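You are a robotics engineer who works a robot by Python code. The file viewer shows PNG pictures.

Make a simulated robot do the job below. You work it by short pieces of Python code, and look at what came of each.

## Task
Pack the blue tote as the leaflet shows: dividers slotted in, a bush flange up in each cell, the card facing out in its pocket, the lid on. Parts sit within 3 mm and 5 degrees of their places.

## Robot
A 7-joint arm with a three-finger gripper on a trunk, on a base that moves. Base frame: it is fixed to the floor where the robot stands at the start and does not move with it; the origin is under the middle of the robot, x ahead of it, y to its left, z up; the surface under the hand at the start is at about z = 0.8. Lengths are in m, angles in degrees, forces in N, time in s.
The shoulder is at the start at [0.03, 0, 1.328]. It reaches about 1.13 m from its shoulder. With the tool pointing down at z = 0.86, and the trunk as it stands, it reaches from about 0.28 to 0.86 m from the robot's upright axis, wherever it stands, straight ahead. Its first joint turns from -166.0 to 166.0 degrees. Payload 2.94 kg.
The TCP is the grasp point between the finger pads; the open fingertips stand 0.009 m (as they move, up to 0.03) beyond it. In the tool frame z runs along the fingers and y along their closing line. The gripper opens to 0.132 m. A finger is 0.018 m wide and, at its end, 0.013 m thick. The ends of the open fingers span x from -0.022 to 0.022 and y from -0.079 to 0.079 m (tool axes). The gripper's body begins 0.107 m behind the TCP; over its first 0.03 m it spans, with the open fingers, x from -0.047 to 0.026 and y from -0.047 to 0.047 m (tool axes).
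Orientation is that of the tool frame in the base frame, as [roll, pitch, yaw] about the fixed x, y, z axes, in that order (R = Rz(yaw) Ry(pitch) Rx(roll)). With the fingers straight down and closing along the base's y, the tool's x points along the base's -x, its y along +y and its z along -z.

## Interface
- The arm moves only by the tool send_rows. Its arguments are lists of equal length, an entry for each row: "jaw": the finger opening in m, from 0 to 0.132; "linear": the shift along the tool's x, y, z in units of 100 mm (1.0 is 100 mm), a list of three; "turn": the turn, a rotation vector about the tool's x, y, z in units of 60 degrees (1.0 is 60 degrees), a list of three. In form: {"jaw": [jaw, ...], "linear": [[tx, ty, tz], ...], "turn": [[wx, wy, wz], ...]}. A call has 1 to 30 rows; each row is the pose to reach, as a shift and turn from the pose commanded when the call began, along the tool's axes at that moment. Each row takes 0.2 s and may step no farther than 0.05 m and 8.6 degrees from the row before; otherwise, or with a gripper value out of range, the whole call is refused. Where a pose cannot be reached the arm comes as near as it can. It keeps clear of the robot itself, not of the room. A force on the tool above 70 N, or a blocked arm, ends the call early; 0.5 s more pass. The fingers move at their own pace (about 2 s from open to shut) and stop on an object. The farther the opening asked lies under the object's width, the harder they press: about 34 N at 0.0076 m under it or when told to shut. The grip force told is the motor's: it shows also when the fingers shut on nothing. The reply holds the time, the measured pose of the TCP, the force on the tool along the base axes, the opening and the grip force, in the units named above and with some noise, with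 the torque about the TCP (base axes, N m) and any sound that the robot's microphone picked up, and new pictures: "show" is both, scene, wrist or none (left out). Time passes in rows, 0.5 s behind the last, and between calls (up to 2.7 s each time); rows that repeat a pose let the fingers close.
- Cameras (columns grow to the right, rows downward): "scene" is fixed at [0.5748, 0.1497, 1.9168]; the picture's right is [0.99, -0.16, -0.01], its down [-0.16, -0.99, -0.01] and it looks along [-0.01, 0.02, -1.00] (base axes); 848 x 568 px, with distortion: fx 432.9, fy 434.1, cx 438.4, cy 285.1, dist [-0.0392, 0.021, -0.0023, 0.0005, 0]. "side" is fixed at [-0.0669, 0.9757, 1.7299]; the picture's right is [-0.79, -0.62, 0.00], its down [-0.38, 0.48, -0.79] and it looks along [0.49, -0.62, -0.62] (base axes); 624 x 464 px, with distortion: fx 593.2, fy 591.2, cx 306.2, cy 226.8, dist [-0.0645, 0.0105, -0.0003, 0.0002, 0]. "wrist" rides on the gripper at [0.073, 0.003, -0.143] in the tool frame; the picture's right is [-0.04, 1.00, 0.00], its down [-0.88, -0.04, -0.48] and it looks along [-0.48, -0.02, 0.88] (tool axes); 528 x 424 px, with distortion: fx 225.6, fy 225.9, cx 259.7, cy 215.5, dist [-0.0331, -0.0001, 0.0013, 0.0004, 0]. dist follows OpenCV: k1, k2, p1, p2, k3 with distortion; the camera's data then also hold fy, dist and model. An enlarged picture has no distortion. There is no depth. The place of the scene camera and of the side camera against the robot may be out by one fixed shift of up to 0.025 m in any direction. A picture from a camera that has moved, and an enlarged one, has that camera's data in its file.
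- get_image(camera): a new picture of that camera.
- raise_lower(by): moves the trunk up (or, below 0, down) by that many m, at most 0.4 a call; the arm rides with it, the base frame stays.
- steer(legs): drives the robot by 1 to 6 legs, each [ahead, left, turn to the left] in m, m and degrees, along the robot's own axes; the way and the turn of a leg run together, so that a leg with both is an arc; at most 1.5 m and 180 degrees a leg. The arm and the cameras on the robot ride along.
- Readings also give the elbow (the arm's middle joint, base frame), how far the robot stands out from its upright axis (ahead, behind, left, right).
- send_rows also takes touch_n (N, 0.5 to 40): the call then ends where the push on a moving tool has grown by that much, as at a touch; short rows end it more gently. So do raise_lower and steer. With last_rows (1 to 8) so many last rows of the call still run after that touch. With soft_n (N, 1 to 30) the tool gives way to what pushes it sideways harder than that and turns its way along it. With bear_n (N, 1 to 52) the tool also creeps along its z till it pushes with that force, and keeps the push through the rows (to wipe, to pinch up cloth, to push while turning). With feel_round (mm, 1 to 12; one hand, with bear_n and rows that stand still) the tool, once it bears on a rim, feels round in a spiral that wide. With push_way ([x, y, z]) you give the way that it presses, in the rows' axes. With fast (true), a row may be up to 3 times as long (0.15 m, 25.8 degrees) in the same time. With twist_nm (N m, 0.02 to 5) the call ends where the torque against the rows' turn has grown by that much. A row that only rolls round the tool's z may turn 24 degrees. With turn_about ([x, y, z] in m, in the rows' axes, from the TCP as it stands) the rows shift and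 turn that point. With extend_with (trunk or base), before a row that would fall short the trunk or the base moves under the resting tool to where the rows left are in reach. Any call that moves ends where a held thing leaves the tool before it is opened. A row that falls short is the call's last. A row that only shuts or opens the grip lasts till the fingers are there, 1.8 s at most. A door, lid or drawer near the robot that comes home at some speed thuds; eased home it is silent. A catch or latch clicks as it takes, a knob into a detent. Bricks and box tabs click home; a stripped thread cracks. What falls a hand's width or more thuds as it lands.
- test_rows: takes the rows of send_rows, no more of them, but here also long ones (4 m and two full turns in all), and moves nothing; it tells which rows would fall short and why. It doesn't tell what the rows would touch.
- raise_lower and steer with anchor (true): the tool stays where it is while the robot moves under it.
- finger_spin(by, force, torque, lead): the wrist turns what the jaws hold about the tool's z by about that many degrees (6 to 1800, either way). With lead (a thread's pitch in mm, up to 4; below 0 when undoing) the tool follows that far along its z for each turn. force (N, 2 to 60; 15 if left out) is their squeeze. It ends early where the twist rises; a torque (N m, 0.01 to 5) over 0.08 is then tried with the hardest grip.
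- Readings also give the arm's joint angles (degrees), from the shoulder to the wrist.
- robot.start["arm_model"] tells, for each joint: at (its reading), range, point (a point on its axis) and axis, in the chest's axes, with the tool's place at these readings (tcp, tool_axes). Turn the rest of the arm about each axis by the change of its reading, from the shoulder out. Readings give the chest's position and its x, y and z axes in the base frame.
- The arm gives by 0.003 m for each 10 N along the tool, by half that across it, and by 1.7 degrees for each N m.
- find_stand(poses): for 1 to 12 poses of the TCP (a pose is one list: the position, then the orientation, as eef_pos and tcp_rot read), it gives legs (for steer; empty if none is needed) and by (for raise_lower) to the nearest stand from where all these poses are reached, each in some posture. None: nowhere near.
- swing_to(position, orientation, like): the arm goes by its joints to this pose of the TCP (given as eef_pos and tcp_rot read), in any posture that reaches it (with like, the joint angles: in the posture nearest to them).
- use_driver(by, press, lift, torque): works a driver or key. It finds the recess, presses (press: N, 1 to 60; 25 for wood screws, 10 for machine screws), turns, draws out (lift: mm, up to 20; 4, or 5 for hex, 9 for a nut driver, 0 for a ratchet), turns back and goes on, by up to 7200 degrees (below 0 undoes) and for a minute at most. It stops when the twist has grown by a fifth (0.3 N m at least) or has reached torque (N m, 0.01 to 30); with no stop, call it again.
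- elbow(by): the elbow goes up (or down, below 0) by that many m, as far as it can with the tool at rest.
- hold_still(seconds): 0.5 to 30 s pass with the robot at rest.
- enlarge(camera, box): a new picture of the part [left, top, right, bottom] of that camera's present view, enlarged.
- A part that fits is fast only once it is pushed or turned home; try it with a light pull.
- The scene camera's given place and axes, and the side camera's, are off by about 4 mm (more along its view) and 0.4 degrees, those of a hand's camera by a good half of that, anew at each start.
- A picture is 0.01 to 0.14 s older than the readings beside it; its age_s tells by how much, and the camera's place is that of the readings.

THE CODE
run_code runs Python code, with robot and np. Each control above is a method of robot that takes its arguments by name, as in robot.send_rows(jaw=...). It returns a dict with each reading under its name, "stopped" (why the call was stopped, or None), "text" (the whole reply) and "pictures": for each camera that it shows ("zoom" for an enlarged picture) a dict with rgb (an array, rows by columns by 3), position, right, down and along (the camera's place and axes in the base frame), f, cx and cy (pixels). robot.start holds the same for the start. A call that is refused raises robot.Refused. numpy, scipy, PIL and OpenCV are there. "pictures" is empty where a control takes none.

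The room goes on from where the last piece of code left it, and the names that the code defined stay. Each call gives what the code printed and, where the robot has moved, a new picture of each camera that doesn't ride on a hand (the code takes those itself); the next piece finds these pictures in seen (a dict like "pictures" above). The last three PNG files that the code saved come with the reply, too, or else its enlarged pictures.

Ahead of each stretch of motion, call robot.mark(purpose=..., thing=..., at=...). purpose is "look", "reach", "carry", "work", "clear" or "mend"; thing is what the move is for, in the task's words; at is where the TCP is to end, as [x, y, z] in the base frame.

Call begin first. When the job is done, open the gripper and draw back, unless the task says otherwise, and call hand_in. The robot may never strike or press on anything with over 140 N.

Request:
begin()

```text
The code runs in /workdir/runs/start0.
time: 0.0
eef_pos: [0.4987, -0.198, 1.1005]
tcp_rot: [-180.0, -0.1, -180.0]
force: [-0.1, 0.1, 0.3]
wrist_torque: [0.0, -0.01, -0.03]
grip_width: 0.132
grip_force: 0.0
joint angles: [23.0, 11.1, 32.4, 100.3, 0.1, 36.0, -23.1]
elbow: [0.2396, -0.09, 1.6828]
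trunk travel left (down, up): [-0.391, 0.149]
robot x, y, heading: [-0.0004, 0.0021, -0.1]
stands out: [0.564, 0.27, 0.272, 0.286]
chest position: [0.0049, -0.0009, 1.3266]
chest axes: [[1.0, 0.0, -0.0041], [0.0, 1.0, 0.0005], [0.0041, -0.0005, 1.0]]
at 0 s; pictures: scene, side
```

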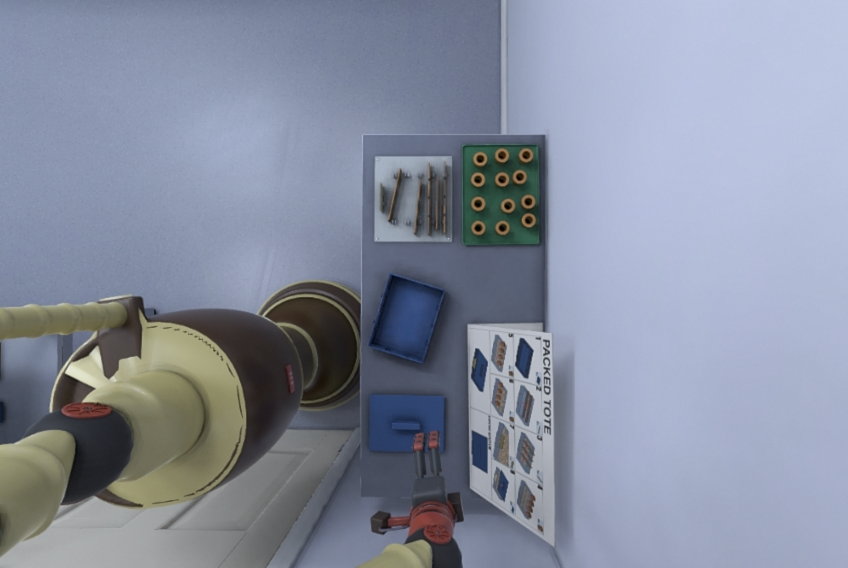

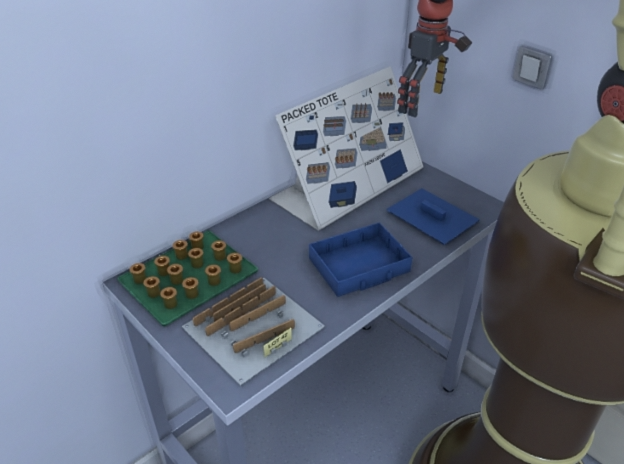

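```python
from PIL import Image
import numpy as np, json
print(robot.start.keys())
for k,v in robot.start.items():
    if k not in('pictures',): print(k, v)
print({k:{kk:(vv if kk!='rgb' else vv.shape) for kk,vv in v.items()} for k,v in robot.start['pictures'].items()})
r=robot.enlarge(camera='side',box=[270,60,430,230])
z=r['pictures']['zoom']; print({k:(v if k!='rgb' else v.shape) for k,v in z.items()})
Image.fromarray(z['rgb']).save('leaf_side.png')
r=robot.enlarge(camera='scene',box=[440,315,580,550])
z=r['pictures']['zoom']; print({k:(v if k!='rgb' else v.shape) for k,v in z.items()})
Image.fromarray(np.rot90(z['rgb'],1)).save('leaf_scene.png')
r=robot.get_image(camera='wrist')
z=r['pictures']['wrist']; print({k:(v if k!='rgb' else v.shape) for k,v in z.items()})
Image.fromarray(z['rgb']).save('wrist0.png')
```

```text
dict_keys(['stopped', 'text', 'time', 'eef_pos', 'tcp_rot', 'force', 'wrist_torque', 'grip_width', 'grip_force', 'joint angles', 'elbow', 'trunk travel left (down, up)', 'robot x, y, heading', 'stands out', 'chest position', 'chest axes', 'pictures', 'arm_model'])
stopped None
text time: 0.0
eef_pos: [0.4987, -0.198, 1.1005]
tcp_rot: [-180.0, -0.1, -180.0]
force: [-0.1, 0.1, 0.3]
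wrist_torque: [0.0, -0.01, -0.03]
grip_width: 0.132
grip_force: 0.0
joint angles: [23.0, 11.1, 32.4, 100.3, 0.1, 36.0, -23.1]
elbow: [0.2396, -0.09, 1.6828]
trunk travel left (down, up): [-0.391, 0.149]
robot x, y, heading: [-0.0004, 0.0021, -0.1]
stands out: [0.564, 0.27, 0.272, 0.286]
chest position: [0.0049, -0.0009, 1.3266]
chest axes: [[1.0, 0.0, -0.0041], [0.0, 1.0, 0.0005], [0.0041, -0.0005, 1.0]]
time 0.0
eef_pos [0.4987, -0.198, 1.1005]
tcp_rot [-180.0, -0.1, -180.0]
force [-0.1, 0.1, 0.3]
wrist_torque [0.0, -0.01, -0.03]
grip_width 0.132
grip_force 0.0
joint angles [23.0, 11.1, 32.4, 100.3, 0.1, 36.0, -23.1]
elbow [0.2396, -0.09, 1.6828]
trunk travel left (down, up) [-0.391, 0.149]
robot x, y, heading [-0.0004, 0.0021, -0.1]
stands out [0.564, 0.27, 0.272, 0.286]
chest position [0.0049, -0.0009, 1.3266]
chest axes [[1.0, 0.0, -0.0041], [0.0, 1.0, 0.0005], [0.0041, -0.0005, 1.0]]
arm_model {'at': [23.0, 11.15, 32.42, 100.26, 0.1, 36.01, -23.08], 'range': [[-164.0, 164.0], [-84.0, 118.0], [-26.0, 95.0], [2.0, 147.0], [-164.0, 164.0], [-115.0, 115.0], [-172.0, 172.0]], 'point': [[0.0253, 0.0006, -0.1768], [0.0246, 0.0007, 0.0012], [0.0635, -0.016, 0.2207], [0.2325, -0.0879, 0.3548], [0.3355, -0.1316, 0.2732], [0.4889, -0.1964, 0.0472], [0.4894, -0.1964, -0.0228]], 'axis': [[0.0041, -0.0005, -1.0], [0.3907, 0.9205, 0.0011], [0.3907, 0.9205, 0.0011], [0.3907, 0.9205, 0.0011], [0.5466, -0.231, -0.8049], [0.392, 0.92, 0.0022], [0.0071, -0.0007, -1.0]], 'slides': [False, False, False, False, False, False, False], 'tcp': [0.4908, -0.1966, -0.2208], 'tool_axes': [[-1.0, 0.0, -0.0071], [0.0, 1.0, -0.0007], [0.0071, -0.0007, -1.0]]}
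{'scene': {'position': array([0.5748, 0.1497, 1.9168]), 'right': array([ 0.9863, -0.1644, -0.0126]), 'down': array([-0.1645, -0.9863, -0.0132]), 'along': array([-0.0103,  0.0151, -0.9998]), 'f': 432.9, 'cx': 438.4, 'cy': 285.1, 'fy': 434.1, 'dist': array([-0.0392,  0.021 , -0.0023,  0.0005,  0.    ]), 'model': 'radial', 'age_s': 0.052, 'rgb': (568, 848, 3)}, 'wrist': {'position': array([ 0.4274, -0.1948,  1.2449]), 'right': array([0.0425, 0.9991, 0.0011]), 'down': array([ 0.8798, -0.0379,  0.4738]), 'along': array([ 0.4735, -0.0191, -0.8806]), 'f': 225.6, 'cx': 259.7, 'cy': 215.5, 'fy': 225.9, 'dist': array([-0.0331, -0.0001,  0.0013,  0.0004,  0.    ]), 'model': 'radial', 'age_s': 0.033, 'rgb': (424, 528, 3)}, 'side': {'position': array([-0.0669,  0.9757,  1.7299]), 'right': array([-0.7862, -0.618 ,  0.    ]), 'down': array([-0.3805,  0.4841, -0.788 ]), 'along': array([ 0.4869, -0.6195, -0.6157]), 'f': 593.2, 'cx': 306.2, 'cy': 226.8, 'fy': 591.2, 'dist': array([-0.0645,  0.0105, -0.0003,  0.0002,  0.    ]), 'model': 'radial', 'age_s': 0.04, 'rgb': (464, 624, 3)}}
{'position': array([-0.0669,  0.9757,  1.7299]), 'right': array([-0.7862, -0.618 ,  0.    ]), 'down': array([-0.3805,  0.4841, -0.788 ]), 'along': array([ 0.4869, -0.6195, -0.6157]), 'f': 1582.4, 'cx': 194.0, 'cy': 449.7, 'age_s': 0.04, 'rgb': (458, 624, 3)}
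{'position': array([0.5748, 0.1497, 1.9168]), 'right': array([ 0.9863, -0.1644, -0.0126]), 'down': array([-0.1645, -0.9863, -0.0132]), 'along': array([-0.0103,  0.0151, -0.9998]), 'f': 1034.3, 'cx': 250.1, 'cy': -71.5, 'age_s': 0.052, 'rgb': (572, 848, 3)}
{'position': array([ 0.4274, -0.1948,  1.2449]), 'right': array([0.0425, 0.9991, 0.0011]), 'down': array([ 0.8798, -0.0379,  0.4738]), 'along': array([ 0.4735, -0.0191, -0.8806]), 'f': 225.6, 'cx': 259.7, 'cy': 215.5, 'fy': 225.9, 'dist': array([-0.0331, -0.0001,  0.0013,  0.0004,  0.    ]), 'model': 'radial', 'age_s': 0.033, 'rgb': (424, 528, 3)}
at 0 s; pictures: leaf_side.png, leaf_scene.png, wrist0.png
```

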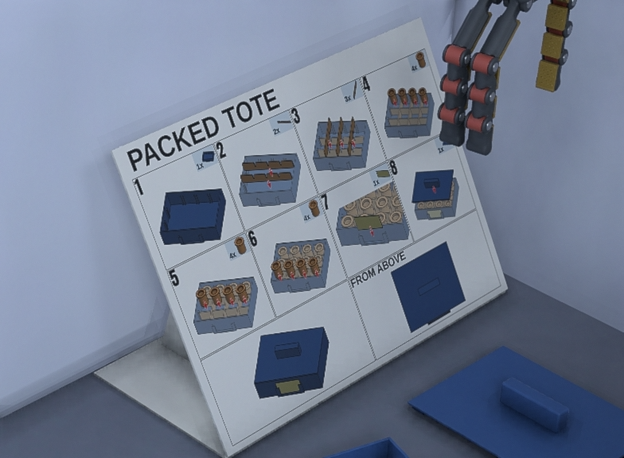

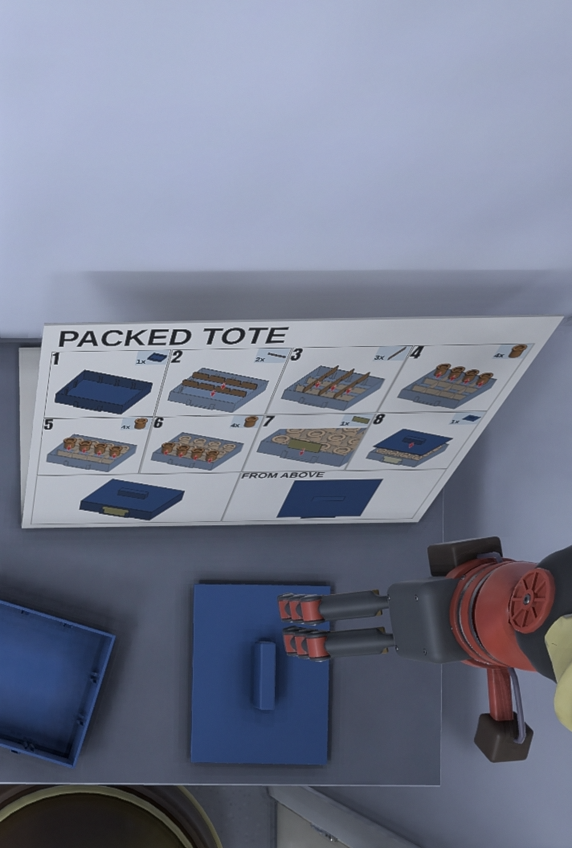

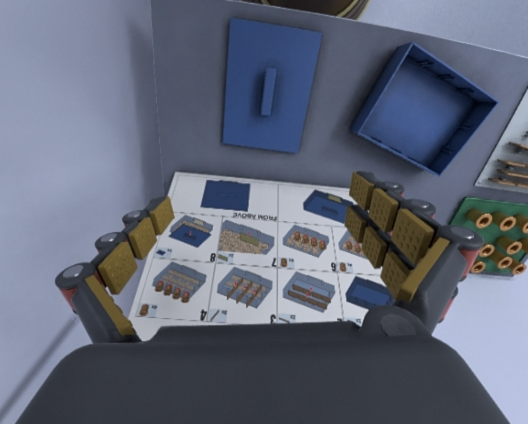

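```python
def zoom(cam,box,name=None,rot=0,scale=1):
    r=robot.enlarge(camera=cam,box=[int(b) for b in box])
    z=r['pictures']['zoom']
    if name:
        im=Image.fromarray(np.ascontiguousarray(np.rot90(z['rgb'],rot)))
        if scale!=1: im=im.resize((int(im.width*scale),int(im.height*scale)),Image.LANCZOS)
        im.save(name)
    return z
zoom('wrist',[215,255,345,330],'a.png',2,2)
zoom('wrist',[135,175,285,330],'b.png',2,2)
zoom('side',[290,90,390,180],'c.png',0,2)
```

```text
at 0 s; pictures: a.png, b.png, c.png
```

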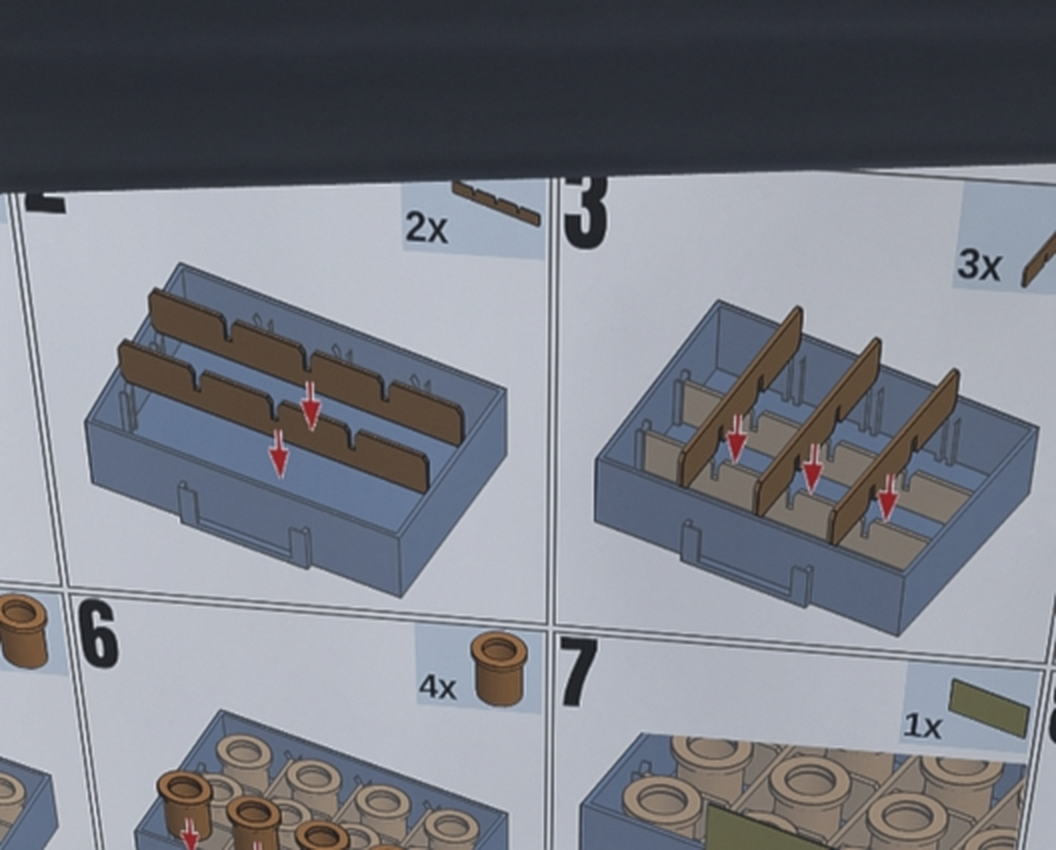

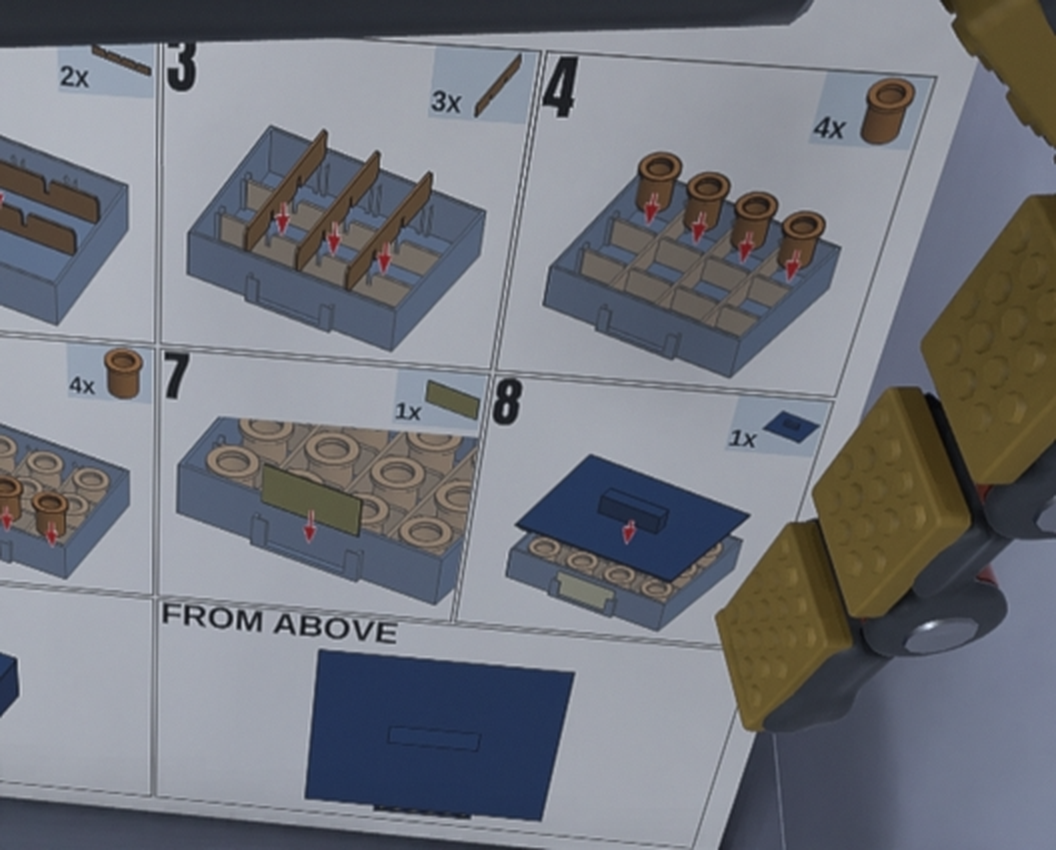

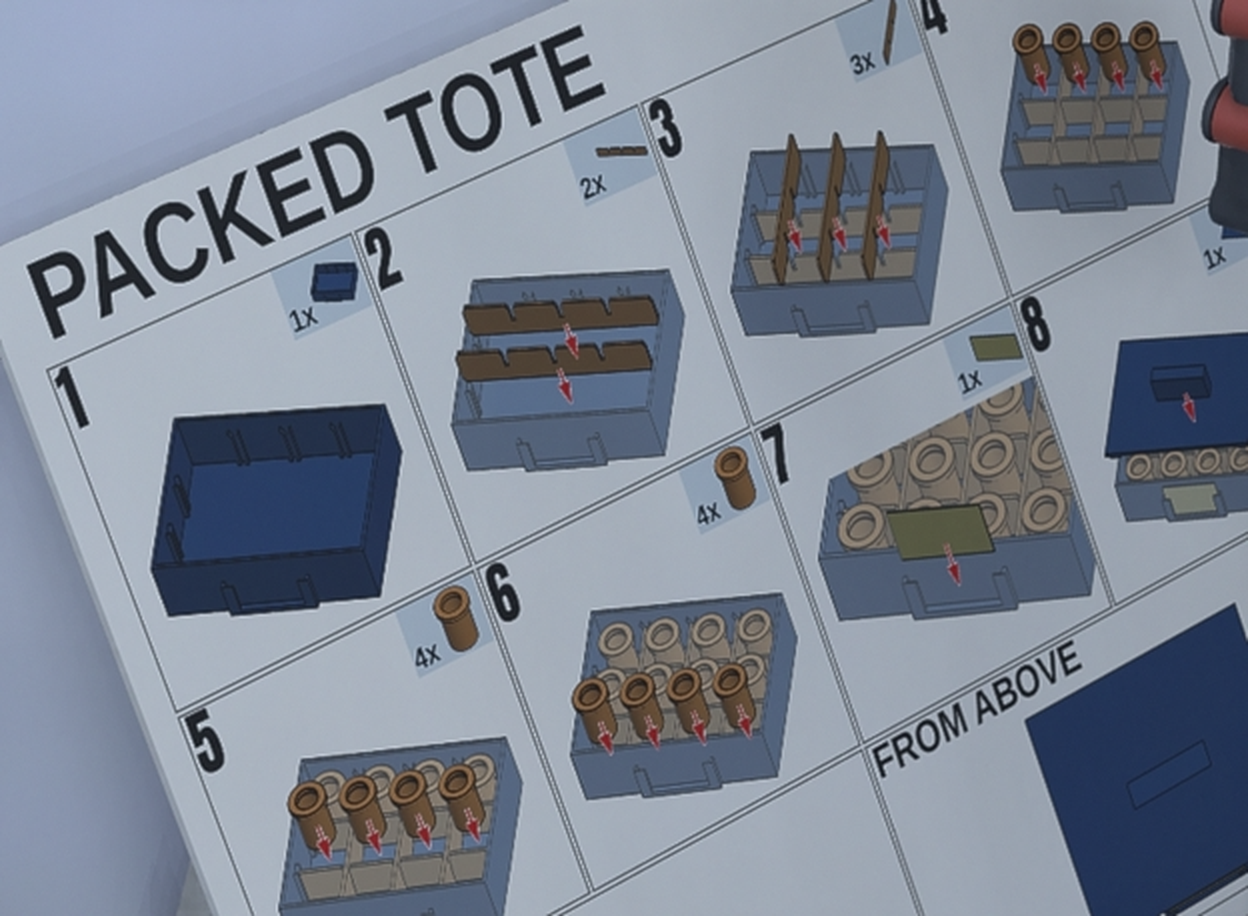

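```python
Z={}
Z['sc_tote']=zoom('scene',[355,265,465,375],'a.png',0,2)
Z['sc_rack']=zoom('scene',[365,148,465,248],'b.png',0,2)
Z['sc_bush']=zoom('scene',[452,138,562,253],'c.png',0,2)
```

```text
at 0 s; pictures: a.png, b.png, c.png
```

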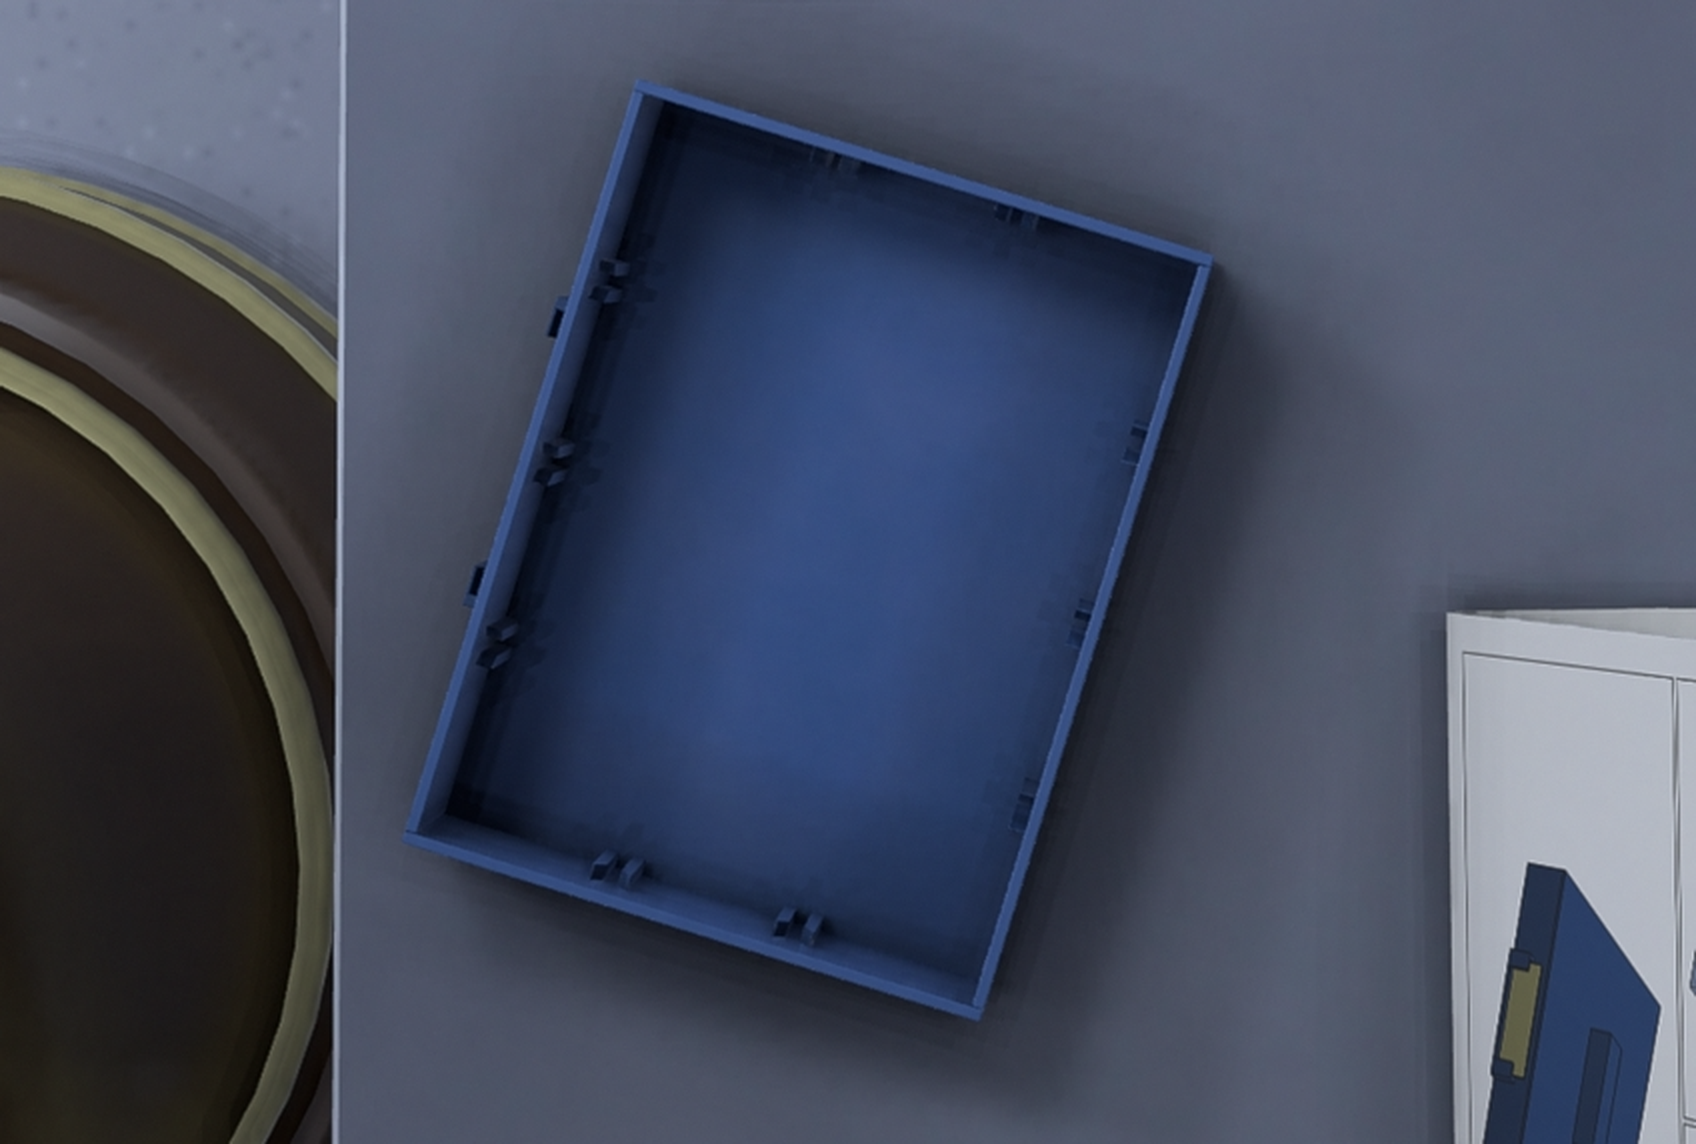

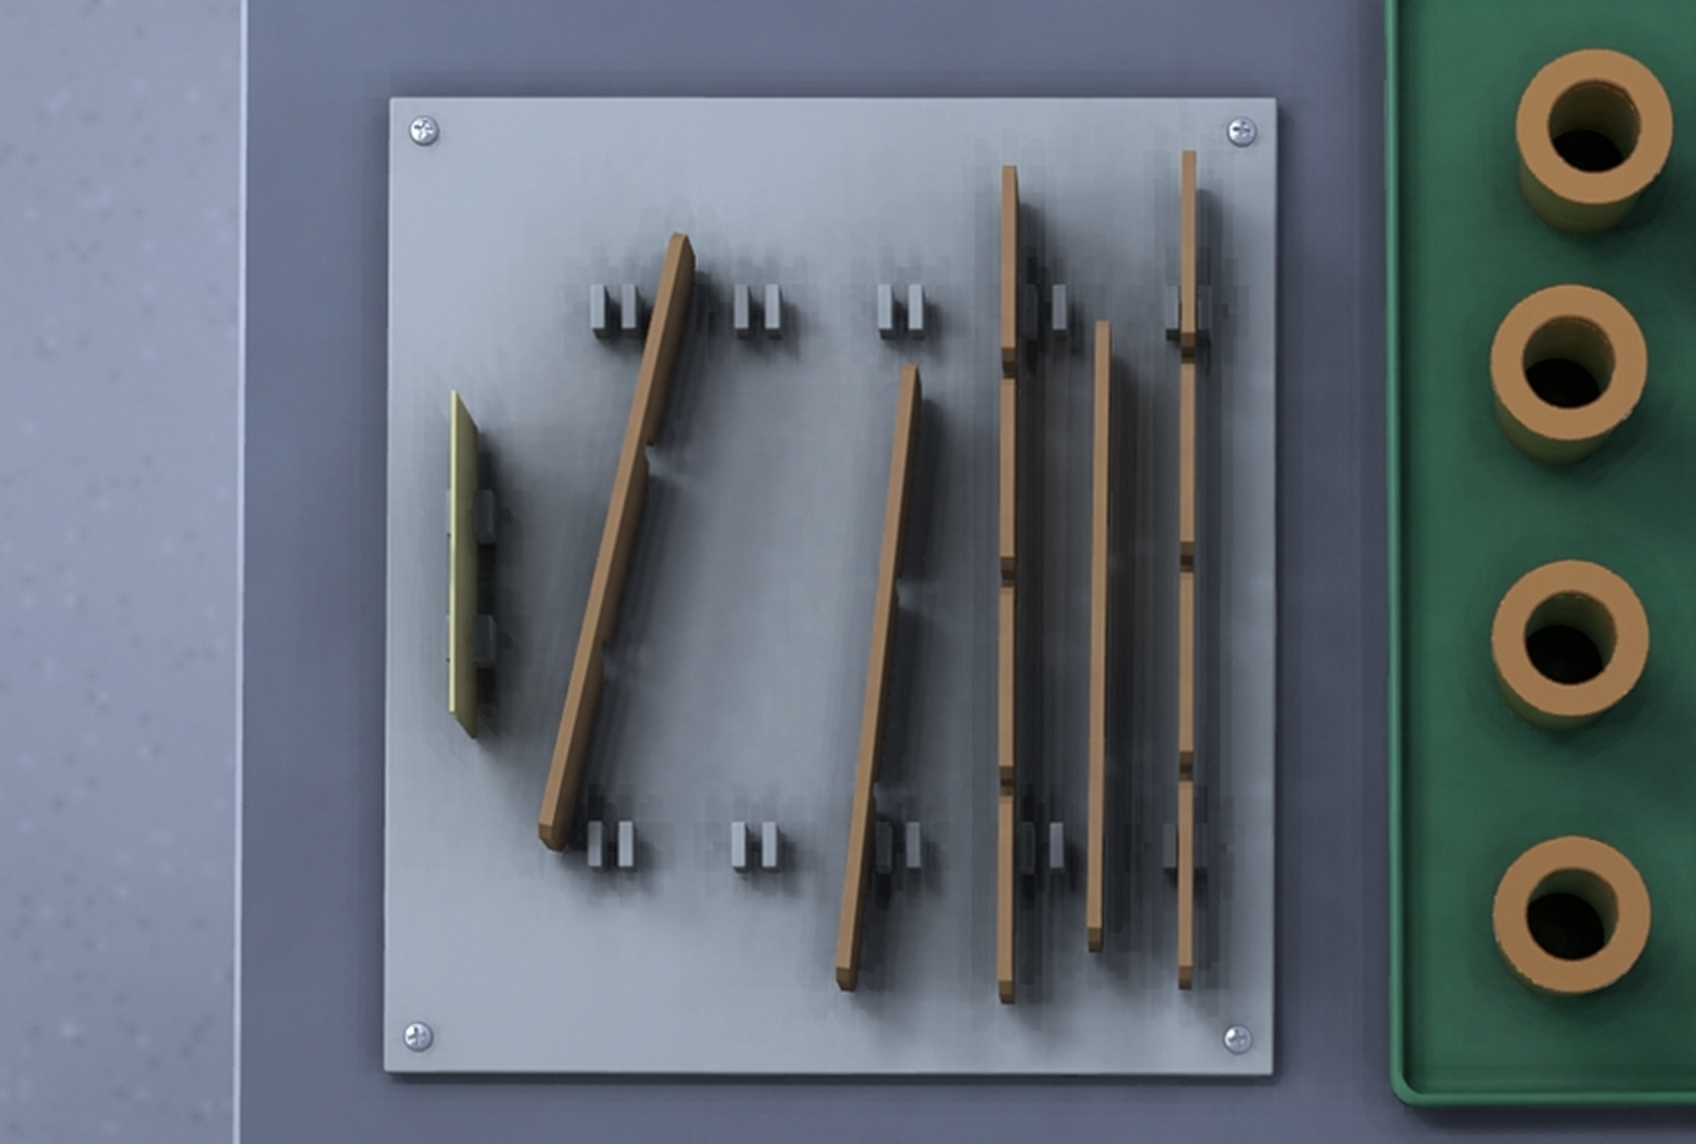

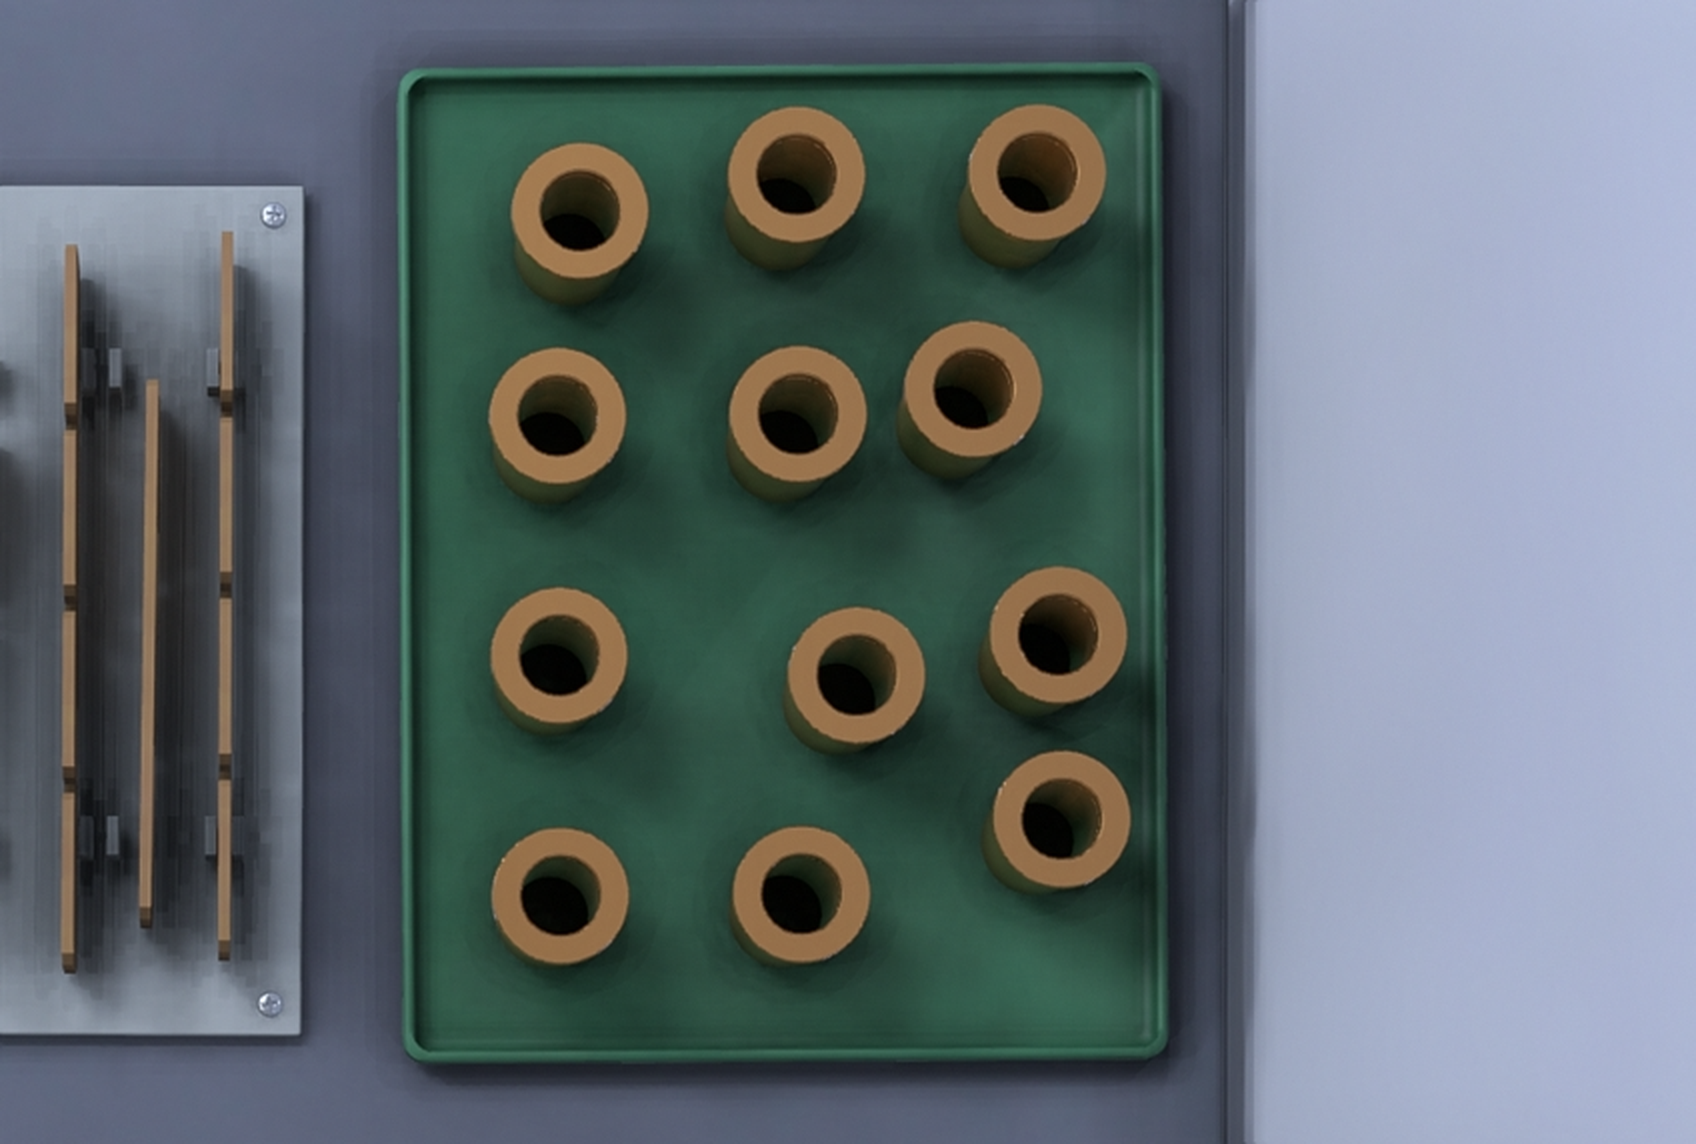

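```python
Z['si_tote']=zoom('side',[300,212,420,302],'a.png',0,2)
Z['si_rack']=zoom('side',[183,270,313,370],'b.png',0,2)
Z['si_bush']=zoom('side',[115,220,265,330],'c.png',0,2)
```

```text
at 0 s; pictures: a.png, b.png, c.png
```

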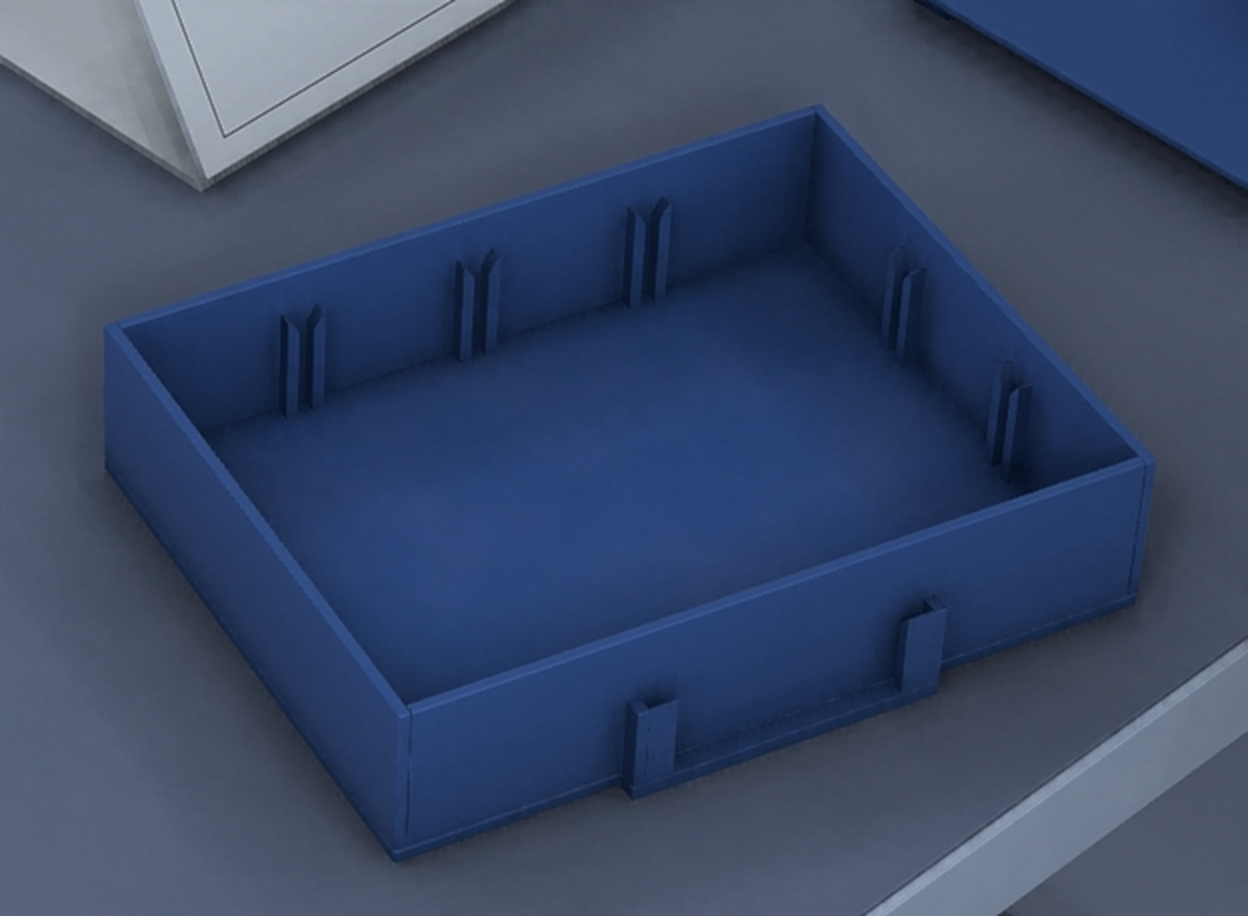

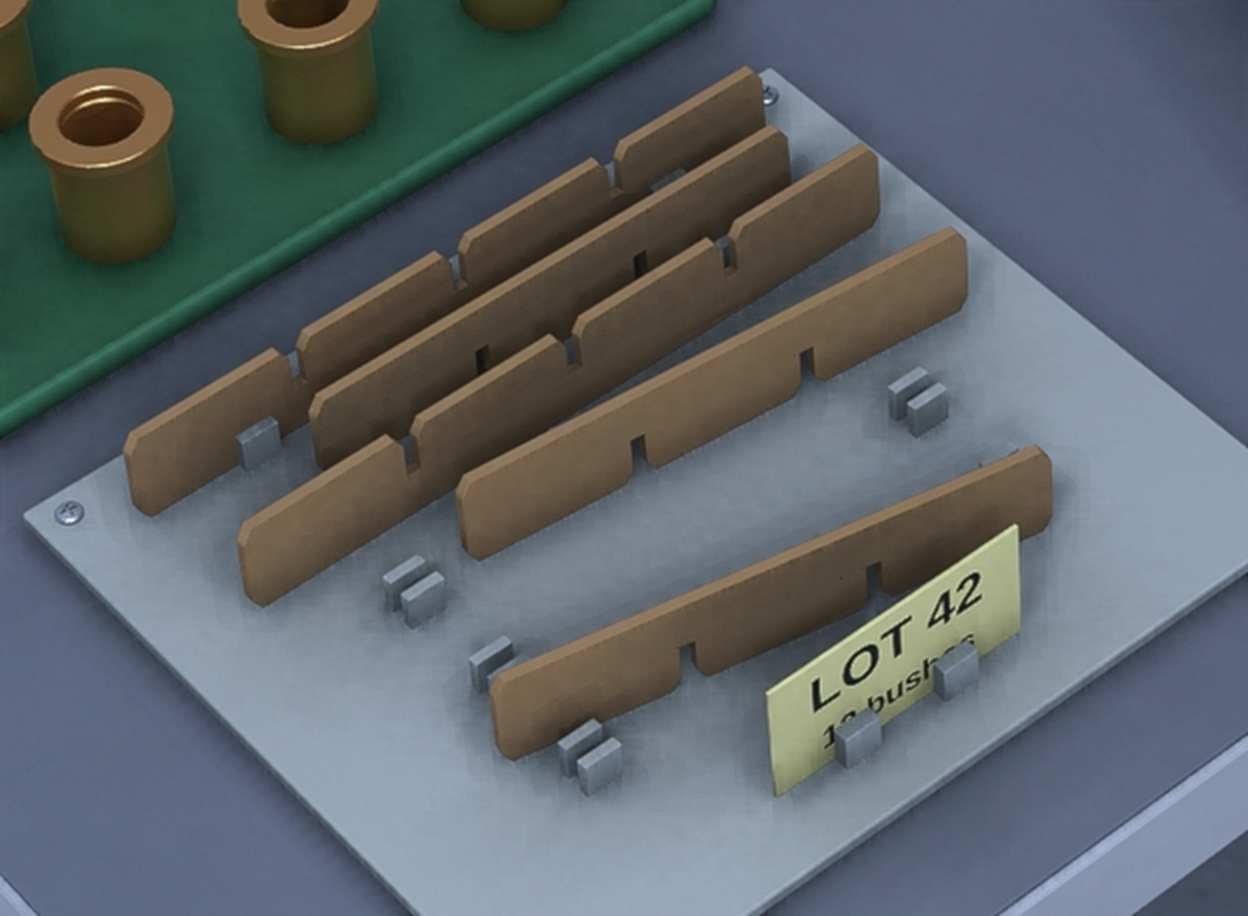

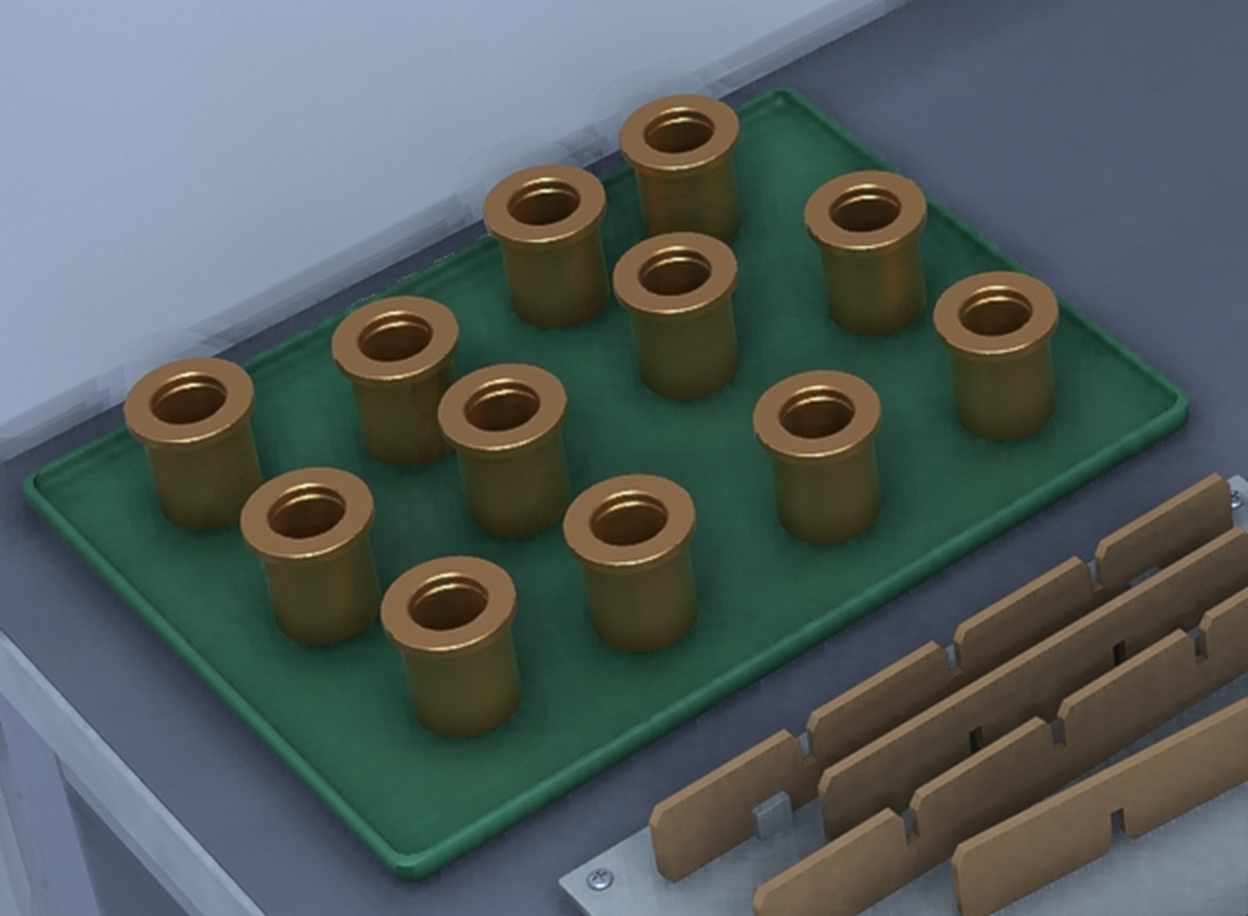

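```python
Z['si_lid']=zoom('side',[380,175,490,255],'a.png',0,2)
Z['sc_lid']=zoom('scene',[360,385,460,465],'b.png',0,2)
Z['si_grip']=zoom('side',[375,10,485,125],'c.png',0,2)
```

```text
at 0 s; pictures: a.png, b.png, c.png
```

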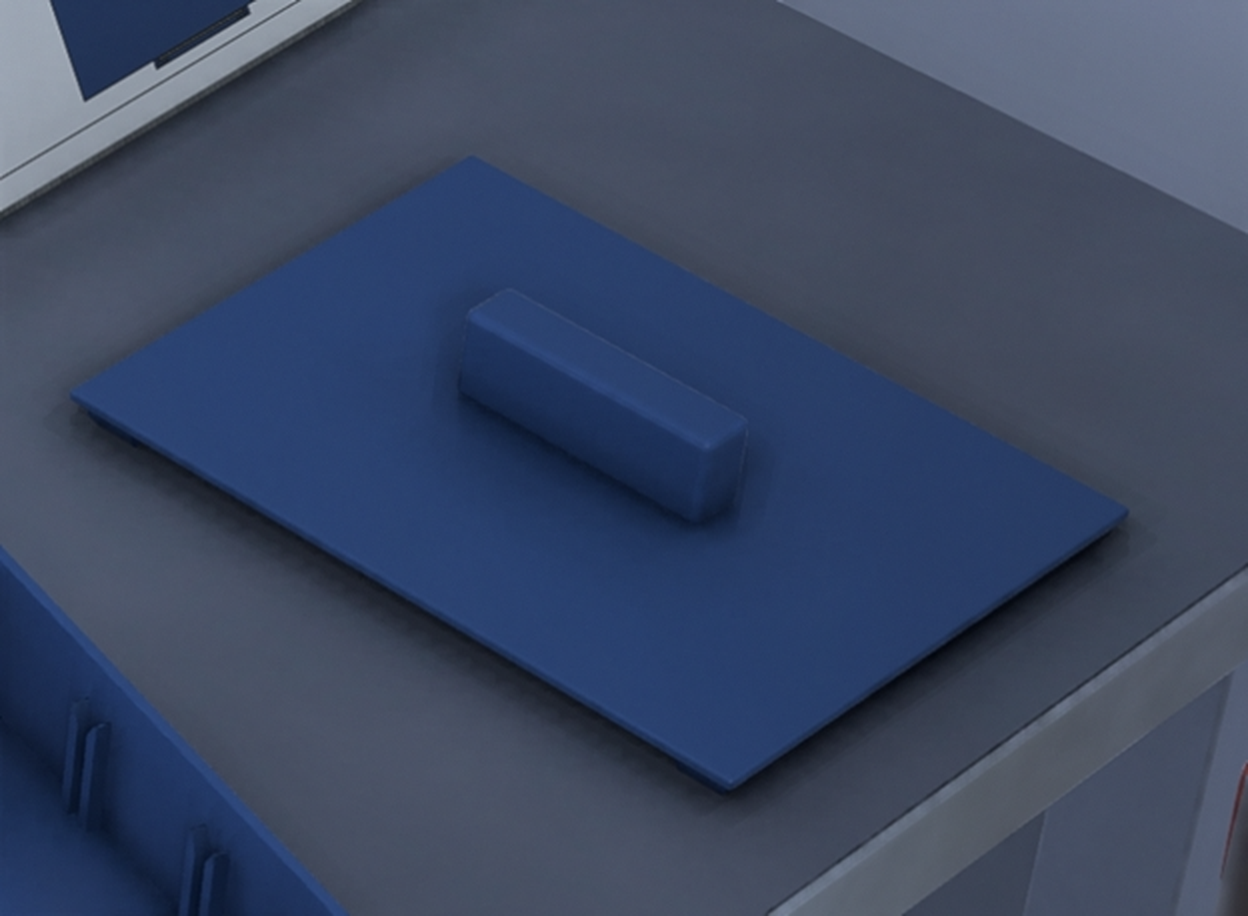

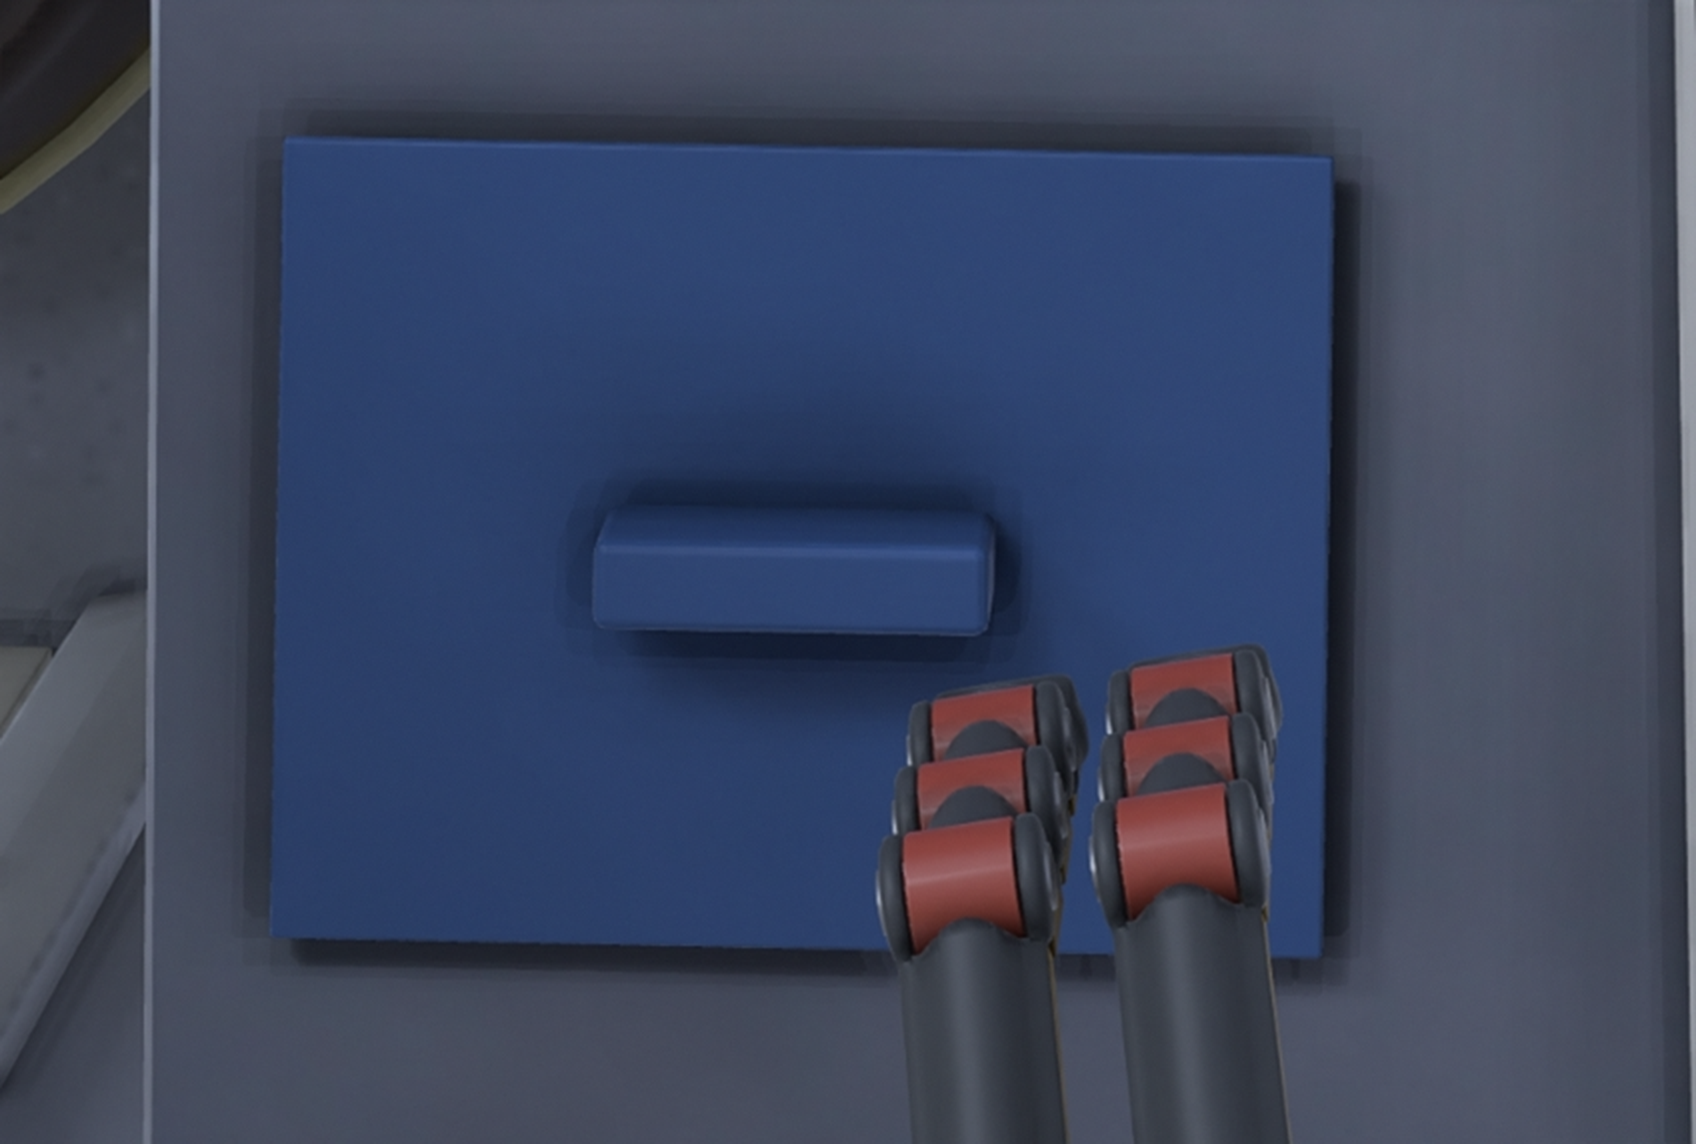

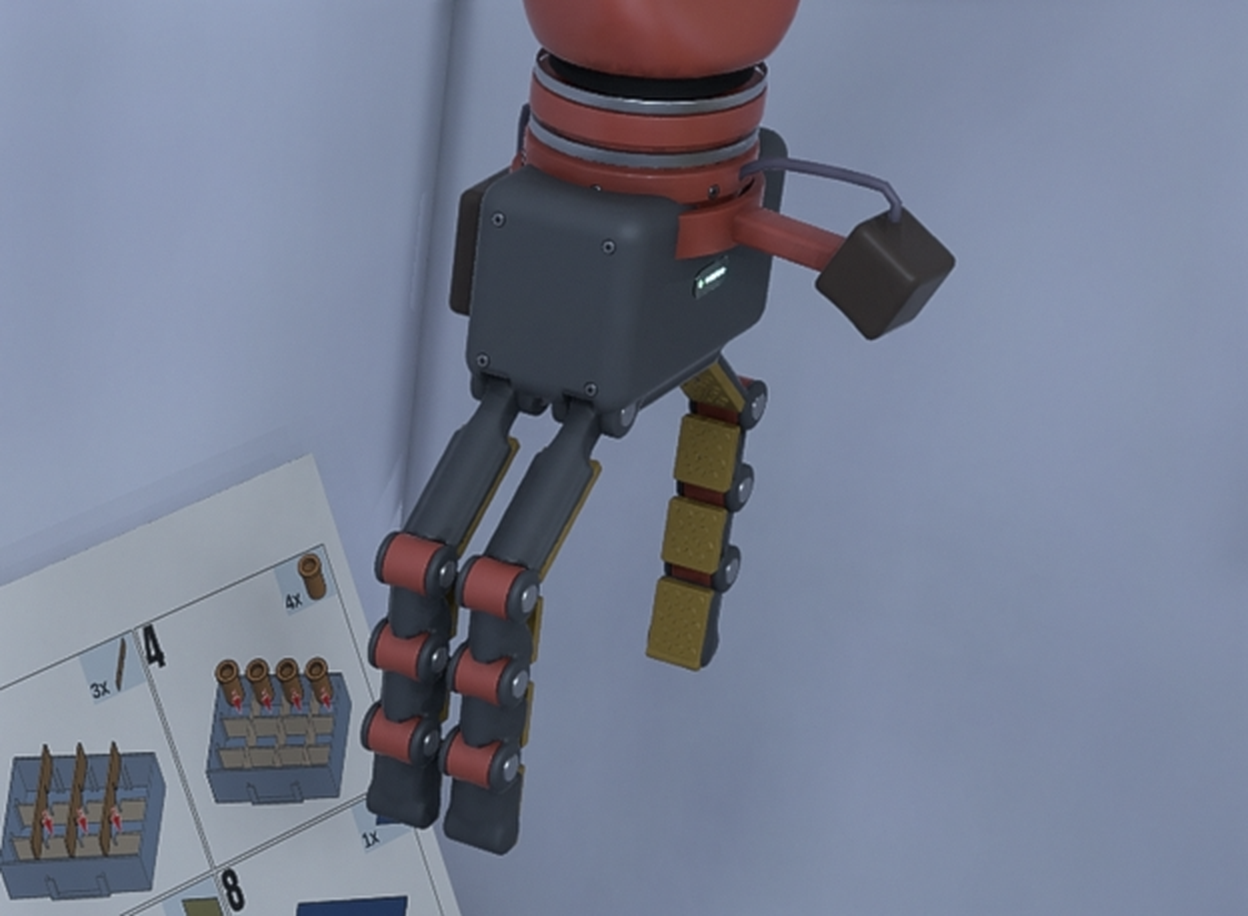

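```python
Z['w0_tote']=zoom('wrist',[340,35,510,185],'a.png',0,2)
Z['w0_lid']=zoom('wrist',[190,10,350,165],'b.png',0,2)
Z['w0_all']=zoom('wrist',[0,0,528,424],'c.png',0,2)
```

```text
at 0 s; pictures: a.png, b.png, c.png
```

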